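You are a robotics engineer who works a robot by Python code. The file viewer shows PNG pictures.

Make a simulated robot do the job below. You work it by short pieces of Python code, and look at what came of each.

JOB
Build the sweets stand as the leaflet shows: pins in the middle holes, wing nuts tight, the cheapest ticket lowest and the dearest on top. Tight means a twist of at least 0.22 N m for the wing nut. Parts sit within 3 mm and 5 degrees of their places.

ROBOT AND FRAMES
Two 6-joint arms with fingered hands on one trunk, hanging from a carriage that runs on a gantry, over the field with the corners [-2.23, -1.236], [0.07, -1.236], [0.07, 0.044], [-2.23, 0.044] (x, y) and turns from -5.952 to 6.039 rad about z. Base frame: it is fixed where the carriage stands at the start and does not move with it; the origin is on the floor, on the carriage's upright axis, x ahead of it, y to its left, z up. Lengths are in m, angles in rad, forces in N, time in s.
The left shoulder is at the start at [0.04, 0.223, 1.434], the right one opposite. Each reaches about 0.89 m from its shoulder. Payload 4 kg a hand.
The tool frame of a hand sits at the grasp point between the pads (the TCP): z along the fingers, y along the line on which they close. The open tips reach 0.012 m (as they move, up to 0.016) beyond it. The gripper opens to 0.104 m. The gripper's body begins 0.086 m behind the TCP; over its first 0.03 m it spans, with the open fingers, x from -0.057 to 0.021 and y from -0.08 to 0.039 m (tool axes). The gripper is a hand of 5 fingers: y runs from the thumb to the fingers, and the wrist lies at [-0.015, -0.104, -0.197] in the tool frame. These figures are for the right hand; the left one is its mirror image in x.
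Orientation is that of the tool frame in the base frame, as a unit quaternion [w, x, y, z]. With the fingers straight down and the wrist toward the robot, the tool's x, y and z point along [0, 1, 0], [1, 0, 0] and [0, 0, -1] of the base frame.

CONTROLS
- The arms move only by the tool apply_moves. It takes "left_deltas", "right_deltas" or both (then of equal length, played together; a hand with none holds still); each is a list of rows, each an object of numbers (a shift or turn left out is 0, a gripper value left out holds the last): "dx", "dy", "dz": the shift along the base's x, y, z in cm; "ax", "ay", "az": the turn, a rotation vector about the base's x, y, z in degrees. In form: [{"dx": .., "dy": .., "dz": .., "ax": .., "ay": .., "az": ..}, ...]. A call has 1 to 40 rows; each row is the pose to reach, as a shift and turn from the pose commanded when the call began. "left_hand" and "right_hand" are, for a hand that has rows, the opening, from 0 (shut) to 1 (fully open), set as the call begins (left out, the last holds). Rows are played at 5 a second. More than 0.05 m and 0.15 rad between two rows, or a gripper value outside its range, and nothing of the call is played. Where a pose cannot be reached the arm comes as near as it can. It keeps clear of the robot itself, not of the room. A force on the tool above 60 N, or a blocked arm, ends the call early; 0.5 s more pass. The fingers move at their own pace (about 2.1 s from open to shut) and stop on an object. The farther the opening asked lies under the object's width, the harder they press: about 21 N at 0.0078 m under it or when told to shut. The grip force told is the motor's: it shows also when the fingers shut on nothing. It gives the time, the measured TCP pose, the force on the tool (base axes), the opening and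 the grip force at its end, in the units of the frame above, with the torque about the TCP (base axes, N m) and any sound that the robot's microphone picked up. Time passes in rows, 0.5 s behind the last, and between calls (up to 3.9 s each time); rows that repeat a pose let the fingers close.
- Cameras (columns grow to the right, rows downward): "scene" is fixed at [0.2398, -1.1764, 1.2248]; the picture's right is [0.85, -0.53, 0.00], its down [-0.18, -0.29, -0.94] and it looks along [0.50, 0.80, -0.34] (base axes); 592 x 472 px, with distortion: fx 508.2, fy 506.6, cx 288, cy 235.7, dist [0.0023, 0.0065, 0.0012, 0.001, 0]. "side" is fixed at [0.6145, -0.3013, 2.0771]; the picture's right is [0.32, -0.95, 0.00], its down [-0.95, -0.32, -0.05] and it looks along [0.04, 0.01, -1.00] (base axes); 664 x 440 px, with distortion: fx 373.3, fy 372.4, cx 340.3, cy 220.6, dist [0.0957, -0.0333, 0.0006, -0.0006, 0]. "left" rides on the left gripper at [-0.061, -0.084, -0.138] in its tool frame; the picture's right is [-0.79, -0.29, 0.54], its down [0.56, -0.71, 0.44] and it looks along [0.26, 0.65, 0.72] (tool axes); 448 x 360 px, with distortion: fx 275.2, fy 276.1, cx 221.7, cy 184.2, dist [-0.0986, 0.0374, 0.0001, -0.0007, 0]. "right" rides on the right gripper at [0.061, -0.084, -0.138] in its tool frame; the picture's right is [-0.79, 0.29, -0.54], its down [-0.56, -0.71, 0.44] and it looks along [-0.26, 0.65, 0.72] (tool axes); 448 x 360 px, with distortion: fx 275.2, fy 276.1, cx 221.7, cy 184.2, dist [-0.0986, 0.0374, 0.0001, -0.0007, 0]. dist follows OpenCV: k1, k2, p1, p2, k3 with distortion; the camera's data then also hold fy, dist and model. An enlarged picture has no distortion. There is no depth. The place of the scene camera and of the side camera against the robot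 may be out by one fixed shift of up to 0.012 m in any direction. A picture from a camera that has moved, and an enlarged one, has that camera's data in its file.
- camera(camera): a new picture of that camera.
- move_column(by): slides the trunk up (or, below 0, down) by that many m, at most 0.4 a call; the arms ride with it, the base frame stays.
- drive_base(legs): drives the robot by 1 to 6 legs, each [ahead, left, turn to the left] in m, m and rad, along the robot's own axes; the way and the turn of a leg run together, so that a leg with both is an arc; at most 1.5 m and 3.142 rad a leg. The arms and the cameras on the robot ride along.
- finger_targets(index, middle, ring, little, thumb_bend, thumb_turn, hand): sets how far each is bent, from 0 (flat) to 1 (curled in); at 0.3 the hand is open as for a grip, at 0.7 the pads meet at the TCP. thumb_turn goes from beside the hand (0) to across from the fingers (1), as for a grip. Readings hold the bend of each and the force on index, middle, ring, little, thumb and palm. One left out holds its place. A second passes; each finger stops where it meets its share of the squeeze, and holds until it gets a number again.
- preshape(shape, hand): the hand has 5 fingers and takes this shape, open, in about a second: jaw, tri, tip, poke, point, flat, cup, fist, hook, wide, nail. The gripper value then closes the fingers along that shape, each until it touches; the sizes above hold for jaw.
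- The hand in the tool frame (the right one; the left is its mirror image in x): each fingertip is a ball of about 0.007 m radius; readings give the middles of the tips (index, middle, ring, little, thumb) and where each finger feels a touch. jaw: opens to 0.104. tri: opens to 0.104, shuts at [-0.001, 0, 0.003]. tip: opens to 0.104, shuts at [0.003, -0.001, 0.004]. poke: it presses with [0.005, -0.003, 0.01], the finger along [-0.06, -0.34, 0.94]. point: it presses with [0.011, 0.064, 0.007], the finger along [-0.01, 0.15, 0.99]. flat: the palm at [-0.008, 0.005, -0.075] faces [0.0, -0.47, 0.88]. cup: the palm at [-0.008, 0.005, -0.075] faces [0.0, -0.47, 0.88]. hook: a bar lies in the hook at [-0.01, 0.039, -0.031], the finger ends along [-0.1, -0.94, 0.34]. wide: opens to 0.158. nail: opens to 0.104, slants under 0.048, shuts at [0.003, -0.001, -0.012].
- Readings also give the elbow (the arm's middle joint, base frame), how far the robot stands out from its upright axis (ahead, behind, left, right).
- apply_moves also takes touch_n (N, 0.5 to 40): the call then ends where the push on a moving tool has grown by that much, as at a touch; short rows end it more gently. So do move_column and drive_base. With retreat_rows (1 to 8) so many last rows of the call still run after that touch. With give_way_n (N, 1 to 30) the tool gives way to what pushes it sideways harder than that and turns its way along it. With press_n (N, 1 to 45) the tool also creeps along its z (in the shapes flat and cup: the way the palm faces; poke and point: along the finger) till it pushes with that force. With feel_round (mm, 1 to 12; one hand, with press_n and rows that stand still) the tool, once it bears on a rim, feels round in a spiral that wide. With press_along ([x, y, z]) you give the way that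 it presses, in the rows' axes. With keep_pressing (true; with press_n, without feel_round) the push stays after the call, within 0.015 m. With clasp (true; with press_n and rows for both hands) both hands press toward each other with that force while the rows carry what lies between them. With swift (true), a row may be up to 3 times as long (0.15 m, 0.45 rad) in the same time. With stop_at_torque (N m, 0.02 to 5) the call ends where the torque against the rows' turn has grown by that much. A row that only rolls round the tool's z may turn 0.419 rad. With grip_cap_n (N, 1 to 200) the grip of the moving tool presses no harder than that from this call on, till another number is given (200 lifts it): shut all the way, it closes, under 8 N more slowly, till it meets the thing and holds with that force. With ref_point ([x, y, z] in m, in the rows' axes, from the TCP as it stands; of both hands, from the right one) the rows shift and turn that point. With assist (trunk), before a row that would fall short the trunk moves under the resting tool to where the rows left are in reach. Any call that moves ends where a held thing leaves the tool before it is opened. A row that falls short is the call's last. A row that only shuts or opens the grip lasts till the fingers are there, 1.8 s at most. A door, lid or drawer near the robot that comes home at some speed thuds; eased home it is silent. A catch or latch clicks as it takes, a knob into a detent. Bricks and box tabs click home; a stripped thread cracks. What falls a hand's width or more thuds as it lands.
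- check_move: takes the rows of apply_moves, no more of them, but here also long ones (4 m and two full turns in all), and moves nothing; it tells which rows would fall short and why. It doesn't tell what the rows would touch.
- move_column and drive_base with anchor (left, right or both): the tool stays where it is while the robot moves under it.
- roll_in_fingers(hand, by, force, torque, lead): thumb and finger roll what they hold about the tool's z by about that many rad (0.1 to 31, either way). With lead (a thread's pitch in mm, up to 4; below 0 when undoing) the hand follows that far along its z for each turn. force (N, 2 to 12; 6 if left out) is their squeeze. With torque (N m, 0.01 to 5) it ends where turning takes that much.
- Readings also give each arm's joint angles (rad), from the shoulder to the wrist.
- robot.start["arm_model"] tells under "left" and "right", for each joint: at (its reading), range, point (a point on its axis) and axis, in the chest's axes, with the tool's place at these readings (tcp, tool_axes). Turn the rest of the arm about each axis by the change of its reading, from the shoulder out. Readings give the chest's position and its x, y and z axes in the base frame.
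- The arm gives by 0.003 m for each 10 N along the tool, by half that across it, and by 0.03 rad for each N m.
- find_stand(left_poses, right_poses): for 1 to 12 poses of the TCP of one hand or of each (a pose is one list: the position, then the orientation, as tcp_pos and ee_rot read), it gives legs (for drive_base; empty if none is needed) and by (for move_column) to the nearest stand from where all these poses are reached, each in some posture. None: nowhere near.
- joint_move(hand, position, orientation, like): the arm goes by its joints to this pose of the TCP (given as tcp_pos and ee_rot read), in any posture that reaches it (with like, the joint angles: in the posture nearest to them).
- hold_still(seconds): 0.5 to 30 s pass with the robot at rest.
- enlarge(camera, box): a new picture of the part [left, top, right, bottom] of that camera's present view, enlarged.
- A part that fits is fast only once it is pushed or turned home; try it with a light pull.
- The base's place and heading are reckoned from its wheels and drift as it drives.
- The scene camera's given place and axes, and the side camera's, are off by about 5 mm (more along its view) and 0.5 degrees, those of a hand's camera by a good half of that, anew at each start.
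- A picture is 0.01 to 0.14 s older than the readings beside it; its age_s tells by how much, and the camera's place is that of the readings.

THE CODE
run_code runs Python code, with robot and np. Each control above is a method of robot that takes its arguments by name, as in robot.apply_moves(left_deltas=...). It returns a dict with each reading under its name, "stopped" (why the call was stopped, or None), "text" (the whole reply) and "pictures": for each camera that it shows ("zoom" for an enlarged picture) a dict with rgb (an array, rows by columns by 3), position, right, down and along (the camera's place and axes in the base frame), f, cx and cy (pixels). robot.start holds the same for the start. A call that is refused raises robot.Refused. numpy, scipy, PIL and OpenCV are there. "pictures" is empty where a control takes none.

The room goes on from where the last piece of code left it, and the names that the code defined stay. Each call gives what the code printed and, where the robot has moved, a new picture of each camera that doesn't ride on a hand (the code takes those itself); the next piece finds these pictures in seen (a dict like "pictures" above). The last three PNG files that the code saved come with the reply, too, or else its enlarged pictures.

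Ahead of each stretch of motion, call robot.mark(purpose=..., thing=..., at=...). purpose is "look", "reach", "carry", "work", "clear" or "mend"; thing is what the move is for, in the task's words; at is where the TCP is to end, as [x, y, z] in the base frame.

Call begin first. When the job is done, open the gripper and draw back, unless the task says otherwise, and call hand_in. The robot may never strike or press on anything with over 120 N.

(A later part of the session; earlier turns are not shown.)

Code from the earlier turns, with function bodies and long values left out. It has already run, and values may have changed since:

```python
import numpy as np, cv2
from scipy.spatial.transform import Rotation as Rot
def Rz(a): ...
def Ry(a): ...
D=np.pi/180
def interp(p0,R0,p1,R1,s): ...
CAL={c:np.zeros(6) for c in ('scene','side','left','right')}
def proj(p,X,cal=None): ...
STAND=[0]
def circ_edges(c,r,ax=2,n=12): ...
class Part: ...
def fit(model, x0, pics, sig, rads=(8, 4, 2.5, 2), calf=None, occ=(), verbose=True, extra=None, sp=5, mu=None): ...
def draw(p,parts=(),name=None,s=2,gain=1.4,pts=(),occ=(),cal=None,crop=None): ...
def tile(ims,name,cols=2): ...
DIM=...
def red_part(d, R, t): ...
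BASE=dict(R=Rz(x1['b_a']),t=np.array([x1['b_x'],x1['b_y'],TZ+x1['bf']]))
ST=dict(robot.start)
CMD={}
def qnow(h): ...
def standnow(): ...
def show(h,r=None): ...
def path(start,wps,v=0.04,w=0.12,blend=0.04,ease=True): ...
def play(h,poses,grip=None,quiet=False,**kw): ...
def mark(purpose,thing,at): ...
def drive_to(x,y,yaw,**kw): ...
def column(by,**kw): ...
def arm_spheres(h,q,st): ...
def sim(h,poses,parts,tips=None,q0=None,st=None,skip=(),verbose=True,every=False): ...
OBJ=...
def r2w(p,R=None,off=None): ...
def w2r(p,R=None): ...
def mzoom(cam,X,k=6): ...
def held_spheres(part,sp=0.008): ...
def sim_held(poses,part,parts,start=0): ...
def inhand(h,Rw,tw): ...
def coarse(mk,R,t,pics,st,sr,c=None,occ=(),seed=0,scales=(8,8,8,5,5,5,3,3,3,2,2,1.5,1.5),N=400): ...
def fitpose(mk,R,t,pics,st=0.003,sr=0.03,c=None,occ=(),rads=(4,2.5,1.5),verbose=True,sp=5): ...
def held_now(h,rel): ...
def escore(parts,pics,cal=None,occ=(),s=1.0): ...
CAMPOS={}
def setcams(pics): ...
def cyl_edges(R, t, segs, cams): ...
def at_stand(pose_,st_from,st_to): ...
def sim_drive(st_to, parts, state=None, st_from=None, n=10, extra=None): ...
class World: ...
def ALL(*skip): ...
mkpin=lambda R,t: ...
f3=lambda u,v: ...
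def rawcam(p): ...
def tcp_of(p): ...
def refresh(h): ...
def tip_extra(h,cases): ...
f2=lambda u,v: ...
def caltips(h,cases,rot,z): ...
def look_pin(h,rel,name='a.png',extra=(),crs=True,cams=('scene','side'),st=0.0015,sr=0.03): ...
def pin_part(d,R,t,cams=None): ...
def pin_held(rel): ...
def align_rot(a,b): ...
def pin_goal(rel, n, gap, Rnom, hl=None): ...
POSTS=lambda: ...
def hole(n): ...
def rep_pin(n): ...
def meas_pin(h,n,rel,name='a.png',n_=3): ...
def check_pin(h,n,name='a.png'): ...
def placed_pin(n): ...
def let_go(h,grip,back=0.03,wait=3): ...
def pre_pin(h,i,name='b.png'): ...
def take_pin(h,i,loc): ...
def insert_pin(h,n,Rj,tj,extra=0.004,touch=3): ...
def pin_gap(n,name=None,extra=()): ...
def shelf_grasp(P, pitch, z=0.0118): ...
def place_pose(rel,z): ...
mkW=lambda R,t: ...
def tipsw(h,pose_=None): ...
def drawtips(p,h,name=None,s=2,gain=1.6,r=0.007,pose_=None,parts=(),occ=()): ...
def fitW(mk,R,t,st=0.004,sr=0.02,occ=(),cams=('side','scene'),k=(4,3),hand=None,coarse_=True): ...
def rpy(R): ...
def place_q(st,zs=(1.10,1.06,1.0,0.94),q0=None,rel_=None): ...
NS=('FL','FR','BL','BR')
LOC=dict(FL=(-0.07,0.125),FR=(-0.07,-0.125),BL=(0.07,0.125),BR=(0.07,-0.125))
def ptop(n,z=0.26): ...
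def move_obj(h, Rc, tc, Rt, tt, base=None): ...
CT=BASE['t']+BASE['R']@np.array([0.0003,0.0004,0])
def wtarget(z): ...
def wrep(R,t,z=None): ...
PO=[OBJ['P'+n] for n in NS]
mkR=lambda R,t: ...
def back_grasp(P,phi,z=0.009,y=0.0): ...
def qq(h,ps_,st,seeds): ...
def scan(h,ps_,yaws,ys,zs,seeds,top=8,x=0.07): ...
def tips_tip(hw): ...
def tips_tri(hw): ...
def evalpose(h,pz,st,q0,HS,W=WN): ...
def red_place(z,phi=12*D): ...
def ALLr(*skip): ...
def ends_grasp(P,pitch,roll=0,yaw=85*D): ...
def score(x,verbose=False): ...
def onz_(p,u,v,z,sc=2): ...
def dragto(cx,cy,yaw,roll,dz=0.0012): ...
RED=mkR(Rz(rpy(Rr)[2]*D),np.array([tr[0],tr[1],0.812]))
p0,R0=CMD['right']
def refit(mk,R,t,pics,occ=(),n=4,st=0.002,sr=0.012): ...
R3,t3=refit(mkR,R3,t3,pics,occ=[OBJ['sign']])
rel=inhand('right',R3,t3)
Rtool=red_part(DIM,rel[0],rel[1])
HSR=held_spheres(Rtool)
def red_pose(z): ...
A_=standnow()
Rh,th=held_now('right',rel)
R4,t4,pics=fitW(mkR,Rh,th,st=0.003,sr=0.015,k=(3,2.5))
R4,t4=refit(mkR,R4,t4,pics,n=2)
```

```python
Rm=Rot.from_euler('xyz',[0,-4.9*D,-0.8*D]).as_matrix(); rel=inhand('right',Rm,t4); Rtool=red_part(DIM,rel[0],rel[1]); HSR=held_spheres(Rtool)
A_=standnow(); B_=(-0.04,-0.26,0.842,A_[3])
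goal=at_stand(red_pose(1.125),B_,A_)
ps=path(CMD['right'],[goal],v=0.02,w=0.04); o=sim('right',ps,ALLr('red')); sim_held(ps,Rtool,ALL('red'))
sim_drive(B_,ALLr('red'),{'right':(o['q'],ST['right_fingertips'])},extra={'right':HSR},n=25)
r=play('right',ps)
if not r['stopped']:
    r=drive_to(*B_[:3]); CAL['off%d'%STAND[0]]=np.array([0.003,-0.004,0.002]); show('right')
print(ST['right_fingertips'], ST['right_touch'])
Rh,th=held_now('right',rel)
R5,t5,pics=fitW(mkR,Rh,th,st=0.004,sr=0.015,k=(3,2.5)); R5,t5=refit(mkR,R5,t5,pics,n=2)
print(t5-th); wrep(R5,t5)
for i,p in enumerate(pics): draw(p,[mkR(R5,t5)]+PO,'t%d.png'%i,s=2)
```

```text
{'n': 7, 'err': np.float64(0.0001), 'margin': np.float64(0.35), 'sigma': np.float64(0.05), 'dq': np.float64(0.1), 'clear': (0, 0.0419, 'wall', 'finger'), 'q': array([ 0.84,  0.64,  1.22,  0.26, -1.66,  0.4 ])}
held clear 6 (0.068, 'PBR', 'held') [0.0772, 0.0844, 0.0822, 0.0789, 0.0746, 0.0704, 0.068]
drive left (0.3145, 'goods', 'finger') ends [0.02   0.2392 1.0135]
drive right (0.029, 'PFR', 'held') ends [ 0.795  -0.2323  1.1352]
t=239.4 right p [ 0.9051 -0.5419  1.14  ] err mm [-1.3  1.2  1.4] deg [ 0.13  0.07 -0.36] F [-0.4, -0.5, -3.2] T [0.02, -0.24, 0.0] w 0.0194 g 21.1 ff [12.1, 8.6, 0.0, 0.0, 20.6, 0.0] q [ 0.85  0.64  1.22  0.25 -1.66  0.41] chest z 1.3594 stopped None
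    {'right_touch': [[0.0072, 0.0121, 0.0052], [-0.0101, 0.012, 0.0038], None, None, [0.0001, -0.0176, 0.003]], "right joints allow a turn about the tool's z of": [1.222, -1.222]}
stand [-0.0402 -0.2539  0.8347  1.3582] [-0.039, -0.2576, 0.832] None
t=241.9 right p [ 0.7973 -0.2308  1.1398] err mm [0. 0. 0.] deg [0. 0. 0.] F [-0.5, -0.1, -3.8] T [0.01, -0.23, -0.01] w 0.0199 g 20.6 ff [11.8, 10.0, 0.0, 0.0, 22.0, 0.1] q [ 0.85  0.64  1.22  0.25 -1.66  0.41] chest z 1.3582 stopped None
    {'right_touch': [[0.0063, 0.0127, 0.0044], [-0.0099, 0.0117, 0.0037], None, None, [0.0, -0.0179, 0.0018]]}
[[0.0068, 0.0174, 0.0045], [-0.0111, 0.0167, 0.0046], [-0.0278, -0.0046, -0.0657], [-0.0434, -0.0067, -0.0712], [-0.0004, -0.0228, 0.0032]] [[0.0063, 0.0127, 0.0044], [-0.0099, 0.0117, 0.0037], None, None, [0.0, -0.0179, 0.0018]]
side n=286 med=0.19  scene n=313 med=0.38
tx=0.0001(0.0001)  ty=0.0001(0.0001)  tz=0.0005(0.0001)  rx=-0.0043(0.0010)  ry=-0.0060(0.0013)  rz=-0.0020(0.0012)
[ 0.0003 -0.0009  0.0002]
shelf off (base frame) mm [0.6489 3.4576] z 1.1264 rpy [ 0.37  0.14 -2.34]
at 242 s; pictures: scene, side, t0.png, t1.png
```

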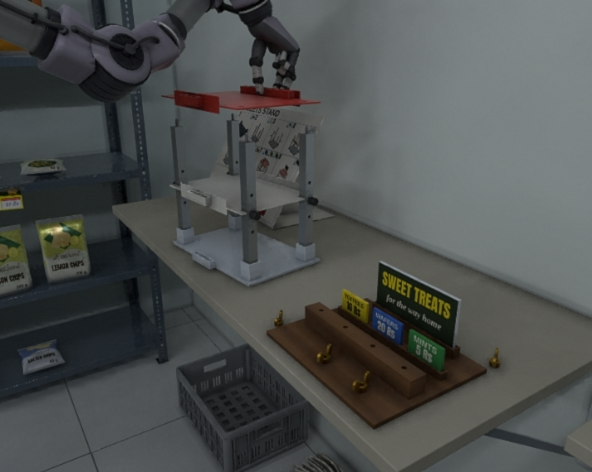

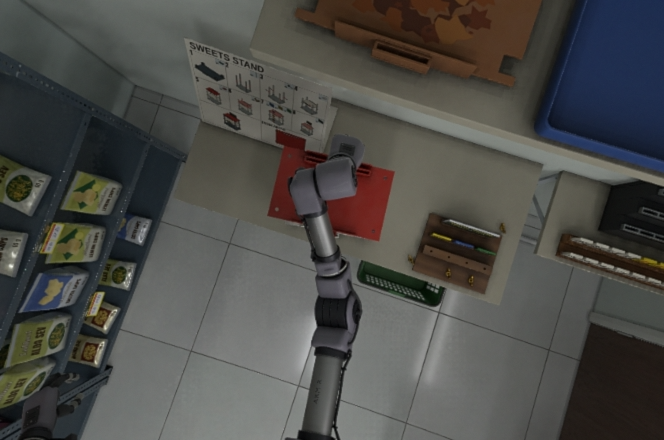

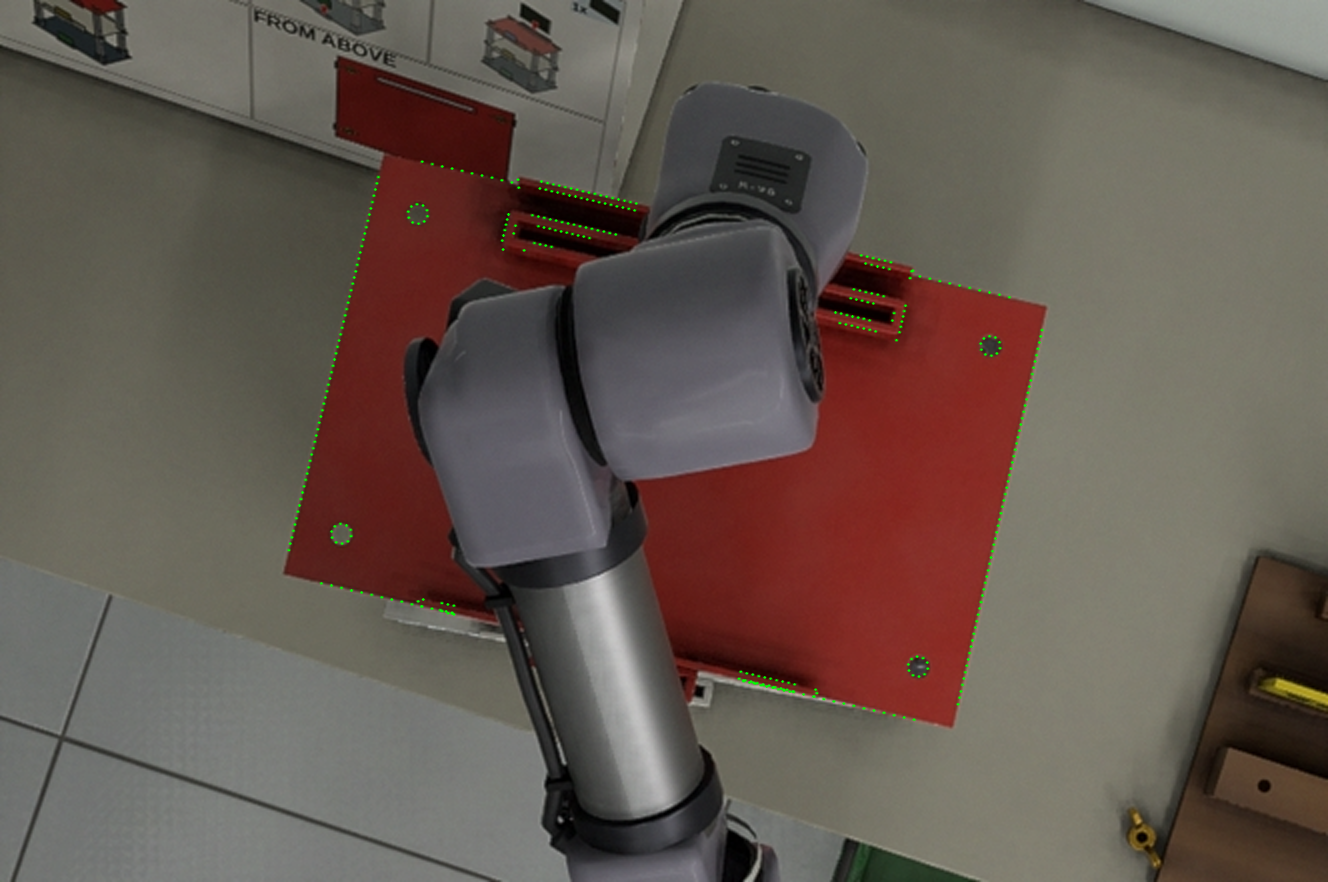

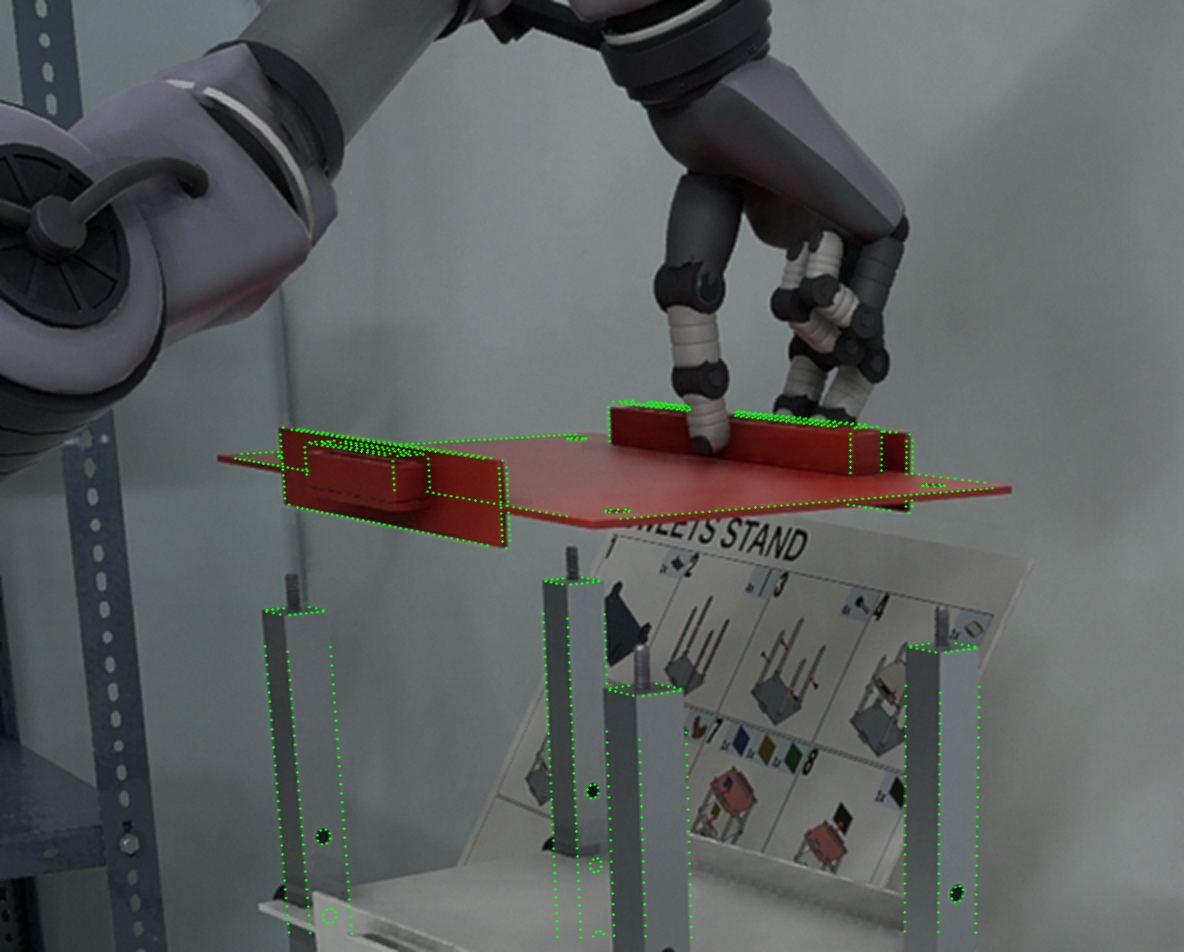

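```python
gp=r2w(CMD['right'][0]); Q=Rz(1.4*D)
Rm=Q@Rot.from_euler('xyz',[0.15*D,0.05*D,rpy(R5)[2]*D]).as_matrix(); tm=gp+Q@(t5-gp); wrep(Rm,tm)
g1=move_obj('right',Rm,tm,*wtarget(1.105)); g2=move_obj('right',Rm,tm,*wtarget(1.0875))
ps=path(CMD['right'],[g1,g2],v=0.008,w=0.02,blend=0.01); print(len(ps))
r=play('right',ps+[g2]*3)
R6,t6,pics=fitW(mkR,*wtarget(1.0875),st=0.002,sr=0.01,k=(3.4,2.6),occ=PO); R6,t6=refit(mkR,R6,t6,pics,n=2,occ=PO)
wrep(R6,t6)
for i,p in enumerate(pics): draw(p,[],'t%d.png'%i,s=2)
```

```text
shelf off (base frame) mm [0.6181 1.5071] z 1.1264 rpy [ 0.15  0.05 -0.94]
7
t=244.0 right p [ 0.796  -0.2313  1.1023] err mm [-0.7 -0.3  1.4] deg [ 0.05 -0.1  -0.04] F [0.3, -0.1, -3.4] T [0.06, -0.28, -0.03] w 0.02 g 20.5 ff [11.9, 10.1, 0.0, 0.1, 21.9, 0.0] q [ 0.77  0.64  1.22  0.28 -1.58  0.42] chest z 1.3582 stopped None
    {'left_mean force': [-0.41, -0.21, -0.31], 'right_mean force': [-0.09, -0.16, -3.48], 'right_touch': [[0.0069, 0.0128, 0.006], [-0.0105, 0.0129, 0.0049], None, None, [0.0, -0.0181, 0.0022]], "right joints allow a turn about the tool's z of": [1.222, -1.047]}
side n=311 med=0.21  scene n=345 med=0.28
tx=0.0003(0.0001)  ty=0.0001(0.0001)  tz=0.0004(0.0001)  rx=-0.0032(0.0009)  ry=-0.0020(0.0012)  rz=-0.0023(0.0011)
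shelf off (base frame) mm [-0.1734  2.0939] z 1.0886 rpy [ 0.64  0.06 -1.66]
at 244 s; pictures: scene, side, t0.png, t1.png
```

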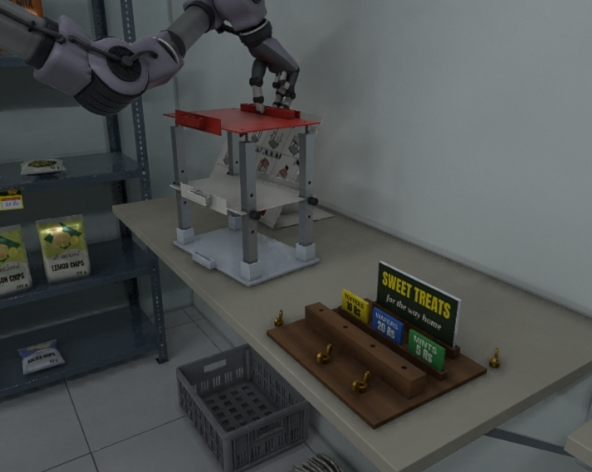

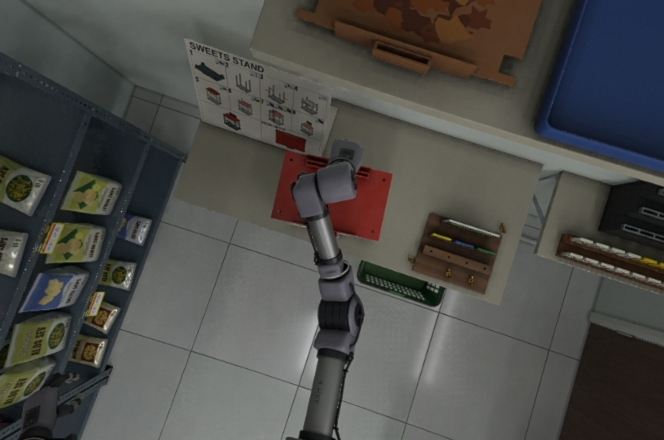

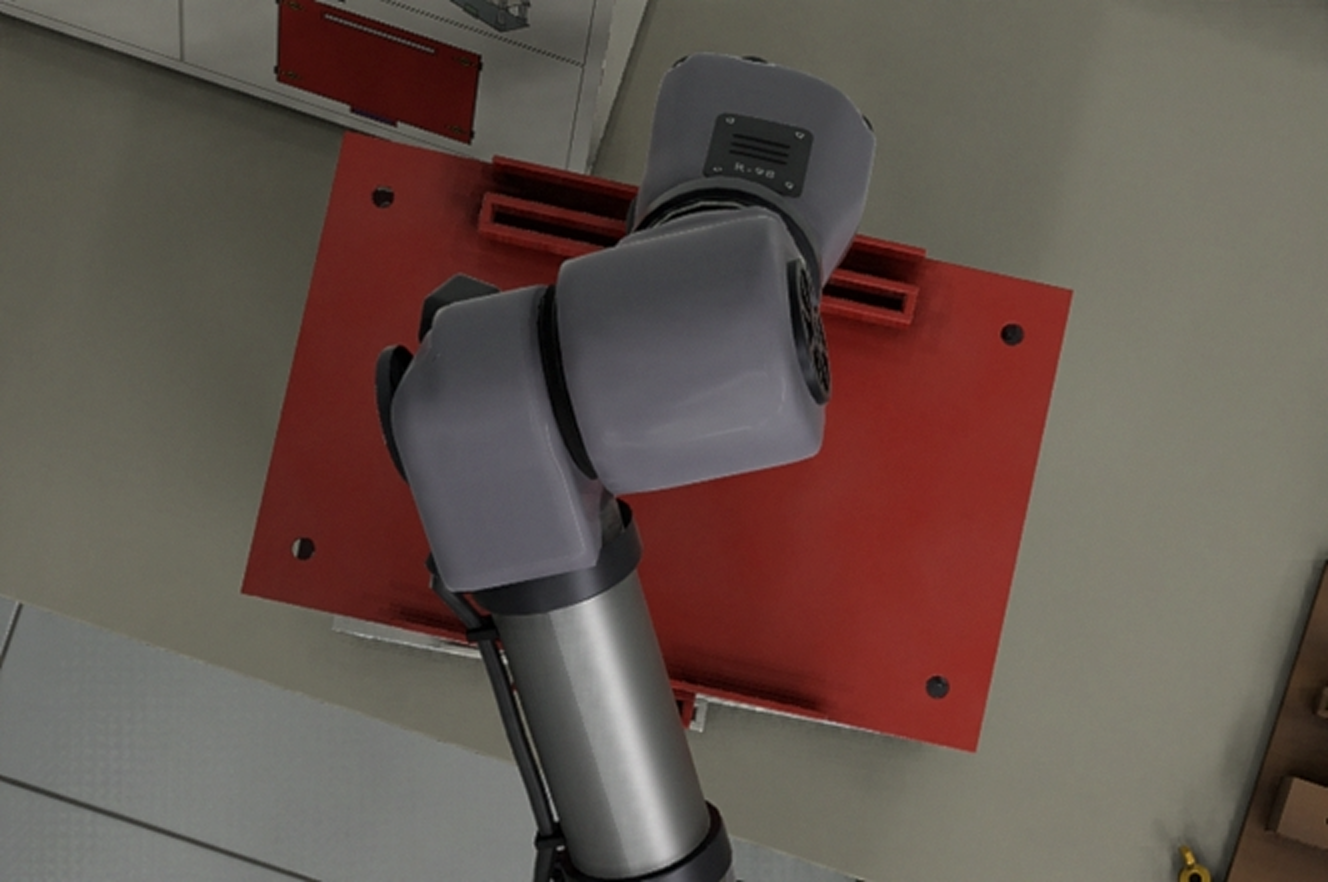

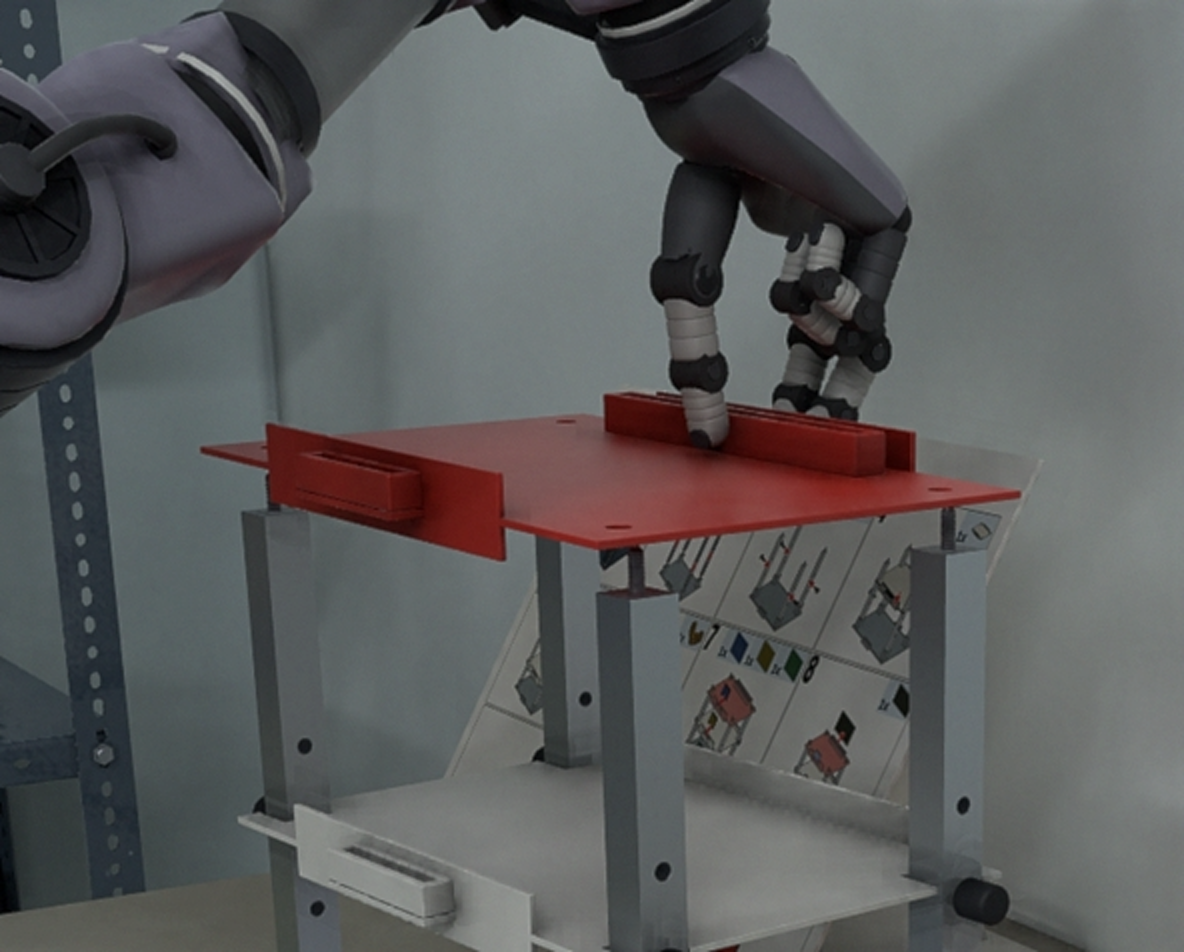

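```python
g3=move_obj('right',R6,t6,*wtarget(1.0855))
p0,R0=CMD['right']
r=play('right',[interp(p0,R0,*g3,s) for s in (0.2,0.5,0.8,1,1)])
R7,t7,pics=fitW(mkR,*wtarget(1.0855),st=0.0015,sr=0.008,k=(3.4,2.6),occ=PO); R7,t7=refit(mkR,R7,t7,pics,n=2,occ=PO)
wrep(R7,t7)
def hole_off(R,t):
    for n in NS:
        h=t+R@np.array([*LOC[n],0]); d=(h-ptop(n,0.274))@BASE['R']; print('  ',n,(d*1000).round(2))
hole_off(R7,t7)
zs=[mzoom('side',ptop(n,0.274),6) for n in ('FL','BR')]+[mzoom('scene',ptop(n,0.274),6) for n in ('FR','BR')]
def crop_at(p,X,w=150,s=3,gain=2.0,parts=(),occ=()):
    im=draw(p,parts,None,s=s,gain=gain,occ=occ); u,v=((proj(p,X)+0.5)*s).astype(int); u=np.clip(u,w,im.shape[1]-w); v=np.clip(v,w,im.shape[0]-w)
    return im[v-w:v+w,u-w:u+w]
ims=[crop_at(mzoom('side',ptop(n,0.274),6),ptop(n,0.274),w=200,s=5,gain=2.6) for n in ('BL','BR','FL','FR')]+[crop_at(mzoom('scene',ptop(n,0.274),6),ptop(n,0.274),w=200,s=3,parts=[OBJ['P'+n]],occ=[mkR(R7,t7)]) for n in ('BL','BR','FL','FR')]
tile(ims,'t.png',cols=4)
```

```text
t=245.3 right p [ 0.7968 -0.2301  1.0971] err mm [ 0.   0.6 -0.8] deg [-0.07 -0.08  0.15] F [-0.2, 0.5, -3.7] T [0.03, -0.3, 0.03] w 0.02 g 21.3 ff [11.7, 10.2, 0.1, 0.0, 22.0, 0.0] q [ 0.77  0.63  1.21  0.28 -1.57  0.39] chest z 1.3582 stopped None
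    {'right_touch': [[0.0067, 0.0127, 0.0051], [-0.0101, 0.0133, 0.0031], None, None, [-0.0004, -0.0173, 0.0019]], "right joints allow a turn about the tool's z of": [1.222, -1.047]}
side n=311 med=0.21  scene n=353 med=0.28
tx=0.0002(0.0001)  ty=0.0002(0.0001)  tz=0.0003(0.0001)  rx=-0.0031(0.0009)  ry=-0.0023(0.0011)  rz=-0.0000(0.0011)
shelf off (base frame) mm [0.8961 0.4865] z 1.0843 rpy [ 0.14 -0.05  0.24]
   FL [ 0.16 -0.73  3.41]
   FR [1.14 0.16 2.78]
   BL [0.29 0.52 3.5 ]
   BR [1.48 1.09 2.87]
at 245 s; pictures: scene, side, t.png
```

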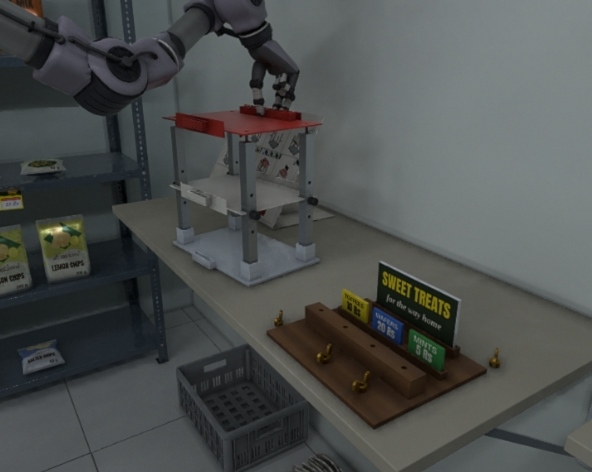

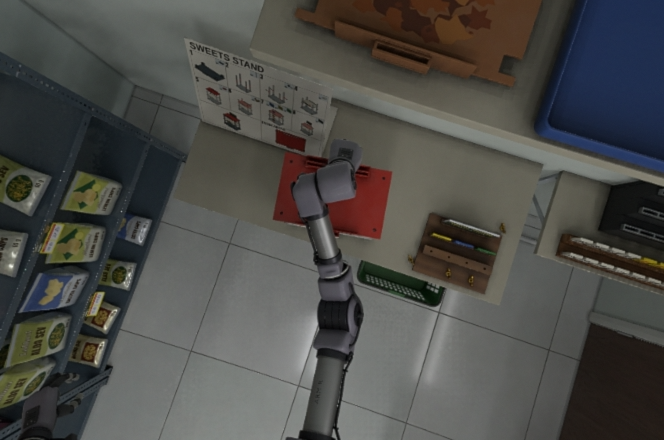

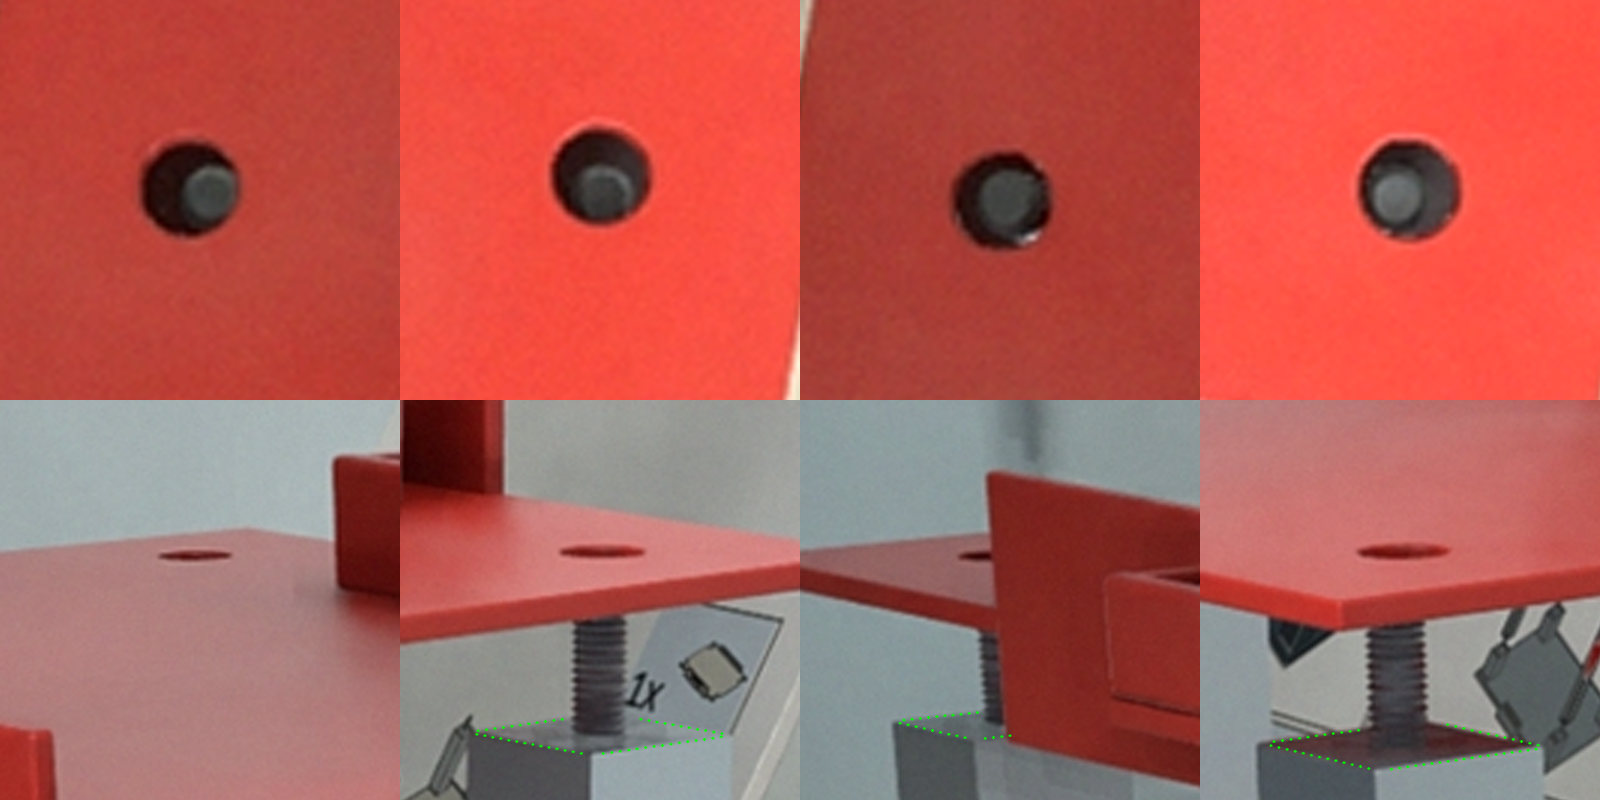

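```python
def wt2(z): return BASE['R']@Rz(0.03*D),np.array([CT[0]+0.0001,CT[1]+0.0001,z])
ps=[move_obj('right',R7,t7,*wt2(z)) for z in (1.0835,1.082,1.079,1.075,1.071,1.068,1.066)]
r=play('right',ps,touch_n=3.5)
R8,t8,pics=fitW(mkR,*wtarget(1.068),st=0.002,sr=0.01,k=(3.4,2.6),occ=PO); R8,t8=refit(mkR,R8,t8,pics,n=2,occ=PO)
wrep(R8,t8); hole_off(R8,t8)
for i,p in enumerate(pics): draw(p,[],'t%d.png'%i,s=2)
```

```text
t=247.5 right p [ 0.7983 -0.2318  1.0817] err mm [0. 0. 0.] deg [0. 0. 0.] F [-0.1, -0.9, -1.2] T [0.01, -0.26, 0.01] w 0.0187 g 20.9 ff [11.5, 10.0, 0.0, 0.0, 21.8, 0.1] q [ 0.75  0.63  1.2   0.28 -1.54  0.4 ] chest z 1.3582 stopped stopped in row 7 (right hand): the force on the tool changed by as much as was asked; the commanded pose now lies on the row's line, as far along as the tool got
    {'right_touch': [[0.0066, 0.0134, 0.0051], [-0.0095, 0.013, 0.0038], None, None, [-0.0004, -0.0182, 0.0022]], "right joints allow a turn about the tool's z of": [1.222, -1.047], 'stopped in row 7 (right hand)': "the force on the tool changed by as much as was asked; the commanded pose now lies on the row's line, as far along as the tool got"}
side n=297 med=0.18  scene n=350 med=0.29
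tx=0.0002(0.0001)  ty=0.0001(0.0001)  tz=0.0004(0.0001)  rx=-0.0029(0.0009)  ry=-0.0023(0.0012)  rz=0.0002(0.0011)
shelf off (base frame) mm [ 0.6478 -0.8149] z 1.069 rpy [-0.01  0.48  0.19]
   FL [  0.01  -1.98 -11.58]
   FR [  0.79  -1.09 -11.6 ]
   BL [  0.14  -0.84 -12.8 ]
   BR [  1.13  -0.27 -12.82]
at 247 s; pictures: scene, side, t0.png, t1.png
```

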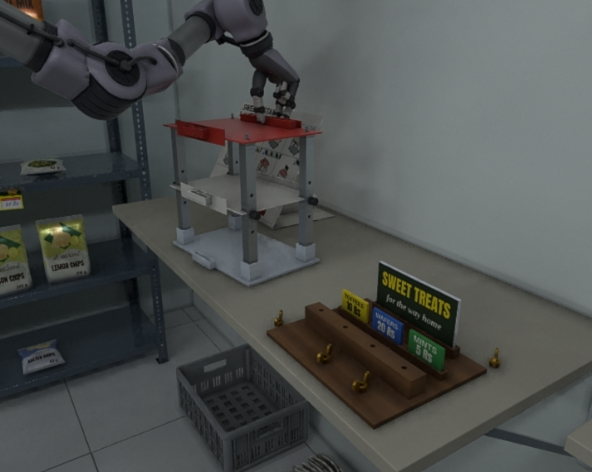

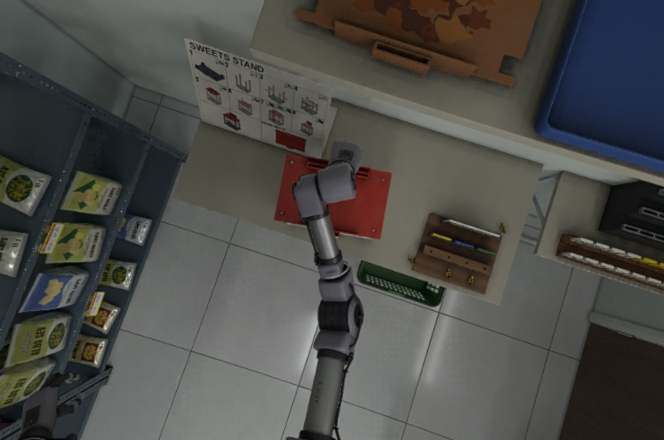

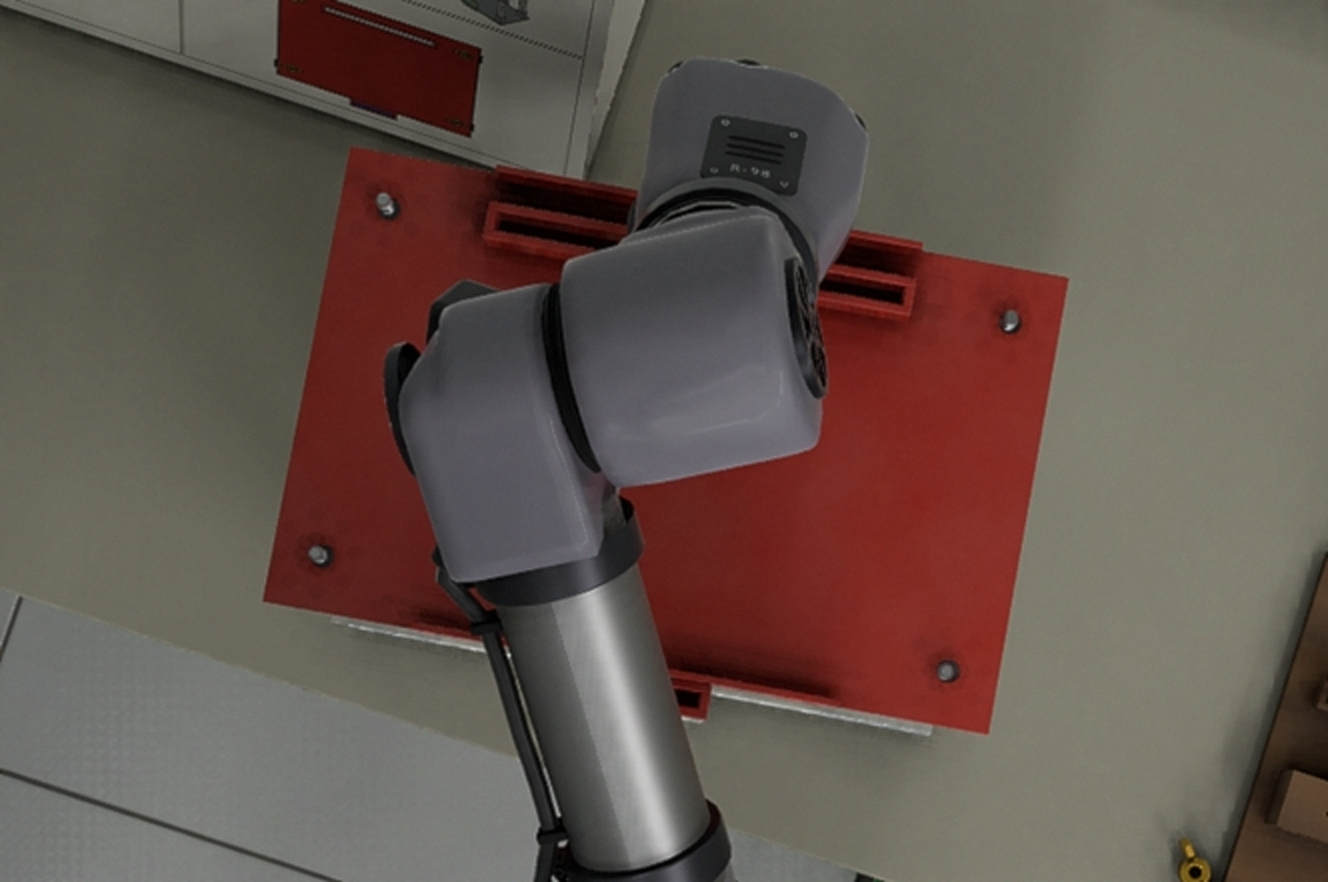

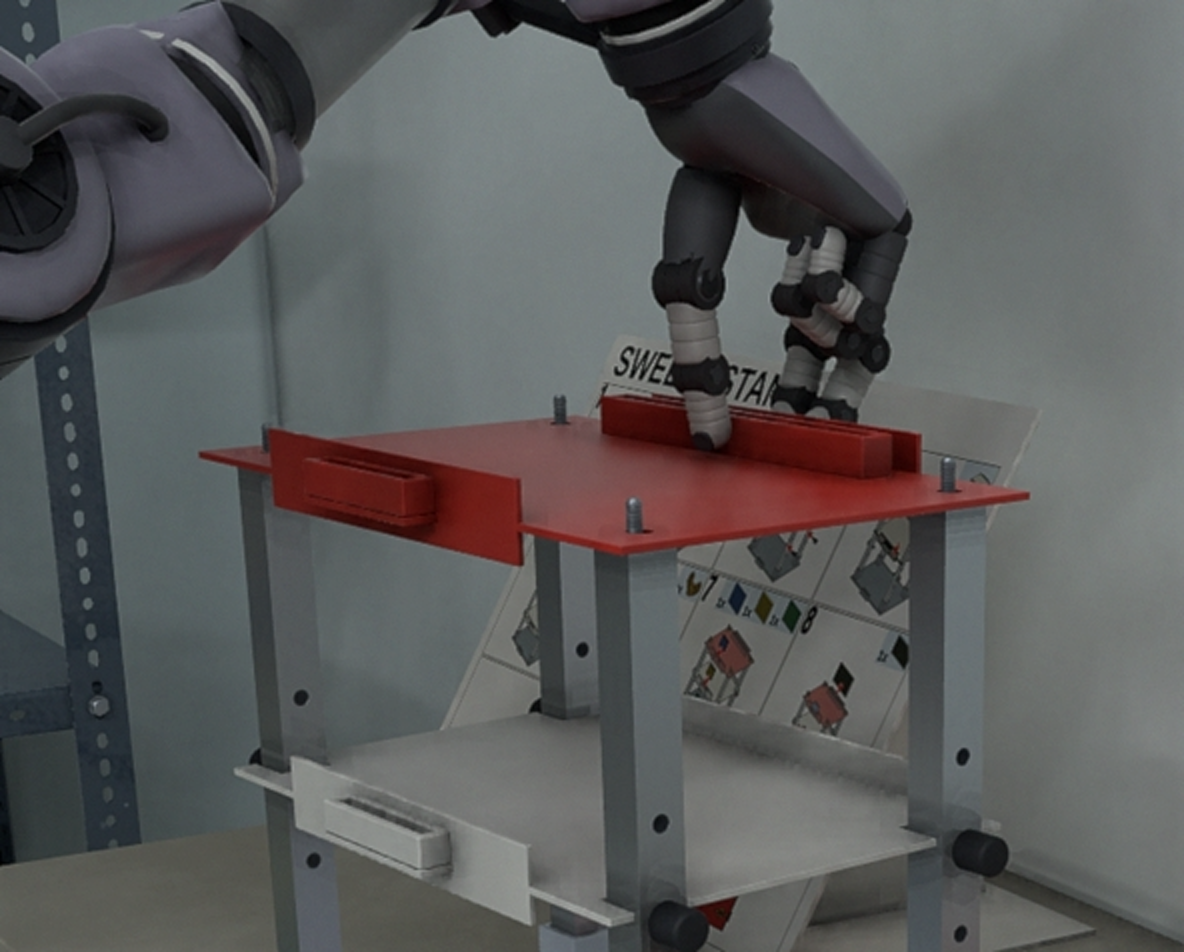

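```python
NUT0=[np.array(v) for v in ((0.6257,-0.5501,0.8075),(0.6213,-0.6807,0.816),(0.6232,-0.7573,0.8156),(0.8242,-0.8083,0.8068))]
nz=[(mzoom('scene',X,6),mzoom('side',X,6)) for X in NUT0]
ims=[crop_at(a,X+[0,0,0.004],w=240,s=3,gain=2.2) for (a,b),X in zip(nz,NUT0)]+[crop_at(b,X,w=240,s=5,gain=2.2) for (a,b),X in zip(nz,NUT0)]
tile(ims,'t.png',cols=4)
```

```text
at 247 s; pictures: t.png
```

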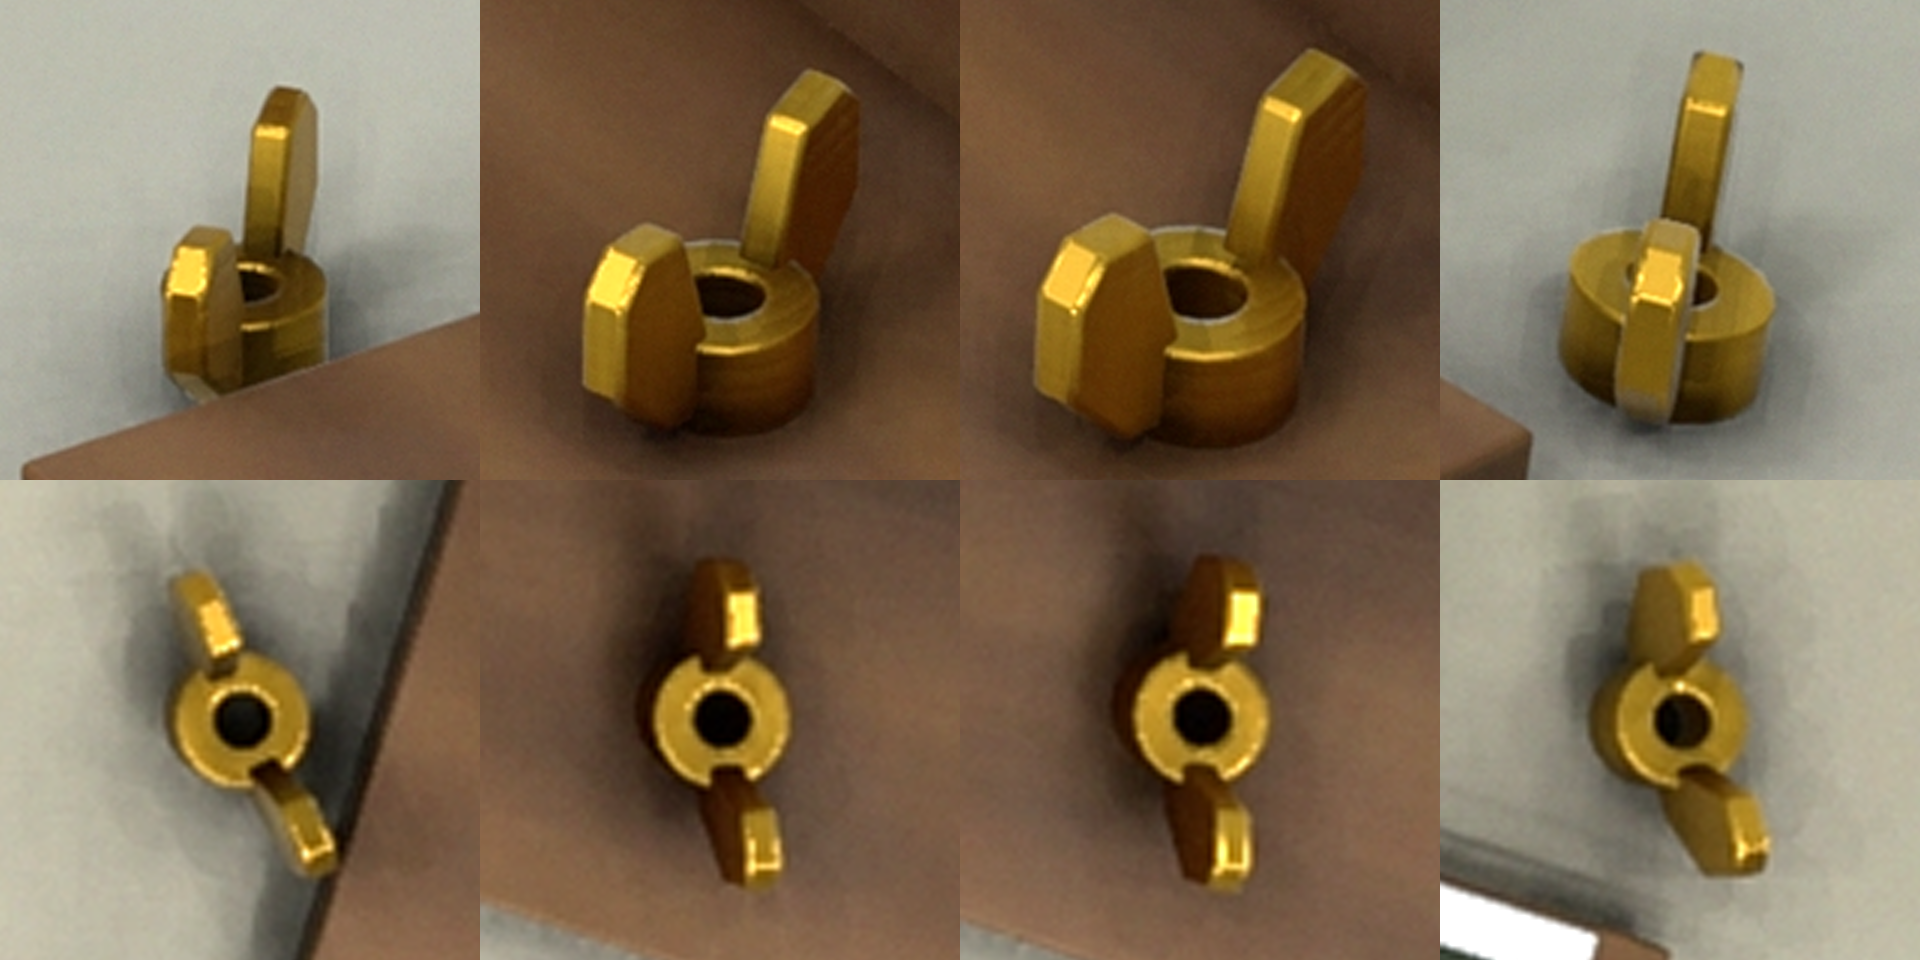

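```python
ND=dict(nr=0.0079,nh=0.008,nt=0.002,ra=0.0055,rb=0.010,zb=0.020,rc=0.0155,zc=0.020,rd=0.0187,zd=0.017,re=0.0187,ze=0.009,rf=0.012,zf=0.003)
def nut_part(d,R,t,cams=None):
    # origin: middle of the hub's underside; wings along local x
    t=np.array(t,float)
    E,O=cyl_edges(R,t,[(d['nr'],0,d['nh'],1,0,0.0004)],cams or list(CAMPOS))
    e=circ_edges([0,0,d['nh']],d['nr']-0.0002,2,14)+circ_edges([0,0,d['nh']],0.0032,2,10); E+=e; O+=['']*len(e)
    V=[(d['ra'],d['nh']),(d['rb'],d['zb']),(d['rc'],d['zc']),(d['rd'],d['zd']),(d['re'],d['ze']),(d['rf'],d['zf'])]; B=[]; w=d['nt']
    for s in (-1,1):
        for y in (-w,w):
            for a,b in zip(V[:-1],V[1:]): E.append([[s*a[0],y,a[1]],[s*b[0],y,b[1]]]); O.append('')
        for a in V[1:5]: E.append([[s*a[0],-w,a[1]],[s*a[0],w,a[1]]]); O.append('')
        for r0,r1,z0,z1 in ((d['rb'],d['rc'],0.0065,d['zb']),(d['rb']-0.001,d['rd'],d['ze'],d['zd']),(0.0078,0.013,0.004,0.014),(0.0065,0.009,0.004,0.0105)):
            a,b=sorted((s*r0,s*r1)); B.append(([a,-w,z0],[b,w,z1]))
    r=d['nr']
    for a,b in ((0.72,0.72),(0.93,0.38),(0.38,0.93)): B.append(([-a*r,-b*r,0],[a*r,b*r,d['nh']]))
    P=Part(E,B,R,t); P.only=np.array(O); return P
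allp=[p for pr in nz for p in pr]; setcams(allp)
for k in list(CAMPOS):
    if k not in ('scene','side'): CAMPOS.pop(k)
x=dict(ND); sig={k:0.001 for k in ND}; sig['nt']=0.0003
zb=[0.7991,0.8075,0.8075,0.7991]
for i,(X,a) in enumerate(zip(NUT0,(41,21,21,29))):
    x.update({'x%d'%i:X[0],'y%d'%i:X[1],'z%d'%i:zb[i],'a%d'%i:a*D}); sig.update({'x%d'%i:0.001,'y%d'%i:0.001,'z%d'%i:0.0006,'a%d'%i:0.06})
mdl=lambda x:[nut_part(x,Rz(x['a%d'%i]),[x['x%d'%i],x['y%d'%i],x['z%d'%i]]) for i in range(4)]
use=[nz[0][0],nz[2][0],nz[3][0],nz[0][1],nz[2][1],nz[3][1]]
x=fit(mdl,x,use,sig,rads=(5,3,2,1.5),sp=2,occ=[OBJ['rack']] if False else ())
NP=mdl(x)
ims=[crop_at(a,X+[0,0,0.004],w=240,s=3,gain=2.2,parts=NP) for (a,b),X in zip(nz,NUT0)]+[crop_at(b,X,w=240,s=5,gain=2.2,parts=NP) for (a,b),X in zip(nz,NUT0)]
tile(ims,'t.png',cols=4); xN=x
```

```text
scene n=396 med=0.37  scene n=646 med=0.33  scene n=357 med=0.47  side n=250 med=0.22  side n=279 med=0.22  side n=133 med=0.32
nr=0.0076(0.0000)  nh=0.0079(0.0001)  nt=0.0018(0.0000)  ra=0.0055(0.0001)  rb=0.0093(0.0001)  zb=0.0190(0.0001)  rc=0.0151(0.0001)  zc=0.0199(0.0001)  rd=0.0180(0.0001)  zd=0.0170(0.0001)  re=0.0180(0.0002)  ze=0.0090(0.0002)  rf=0.0117(0.0008)  zf=0.0033(0.0007)  x0=0.6257(0.0001)  y0=-0.5505(0.0001)  z0=0.7992(0.0001)  a0=0.7309(0.0045)  x1=0.6213(0.0001)  y1=-0.6811(0.0001)  z1=0.8072(0.0001)  a1=0.4045(0.0035)  x2=0.6234(0.0001)  y2=-0.7574(0.0001)  z2=0.8073(0.0001)  a2=0.2697(0.0039)  x3=0.8239(0.0001)  y3=-0.8084(0.0001)  z3=0.7991(0.0001)  a3=0.5314(0.0032)
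at 247 s; pictures: t.png
```

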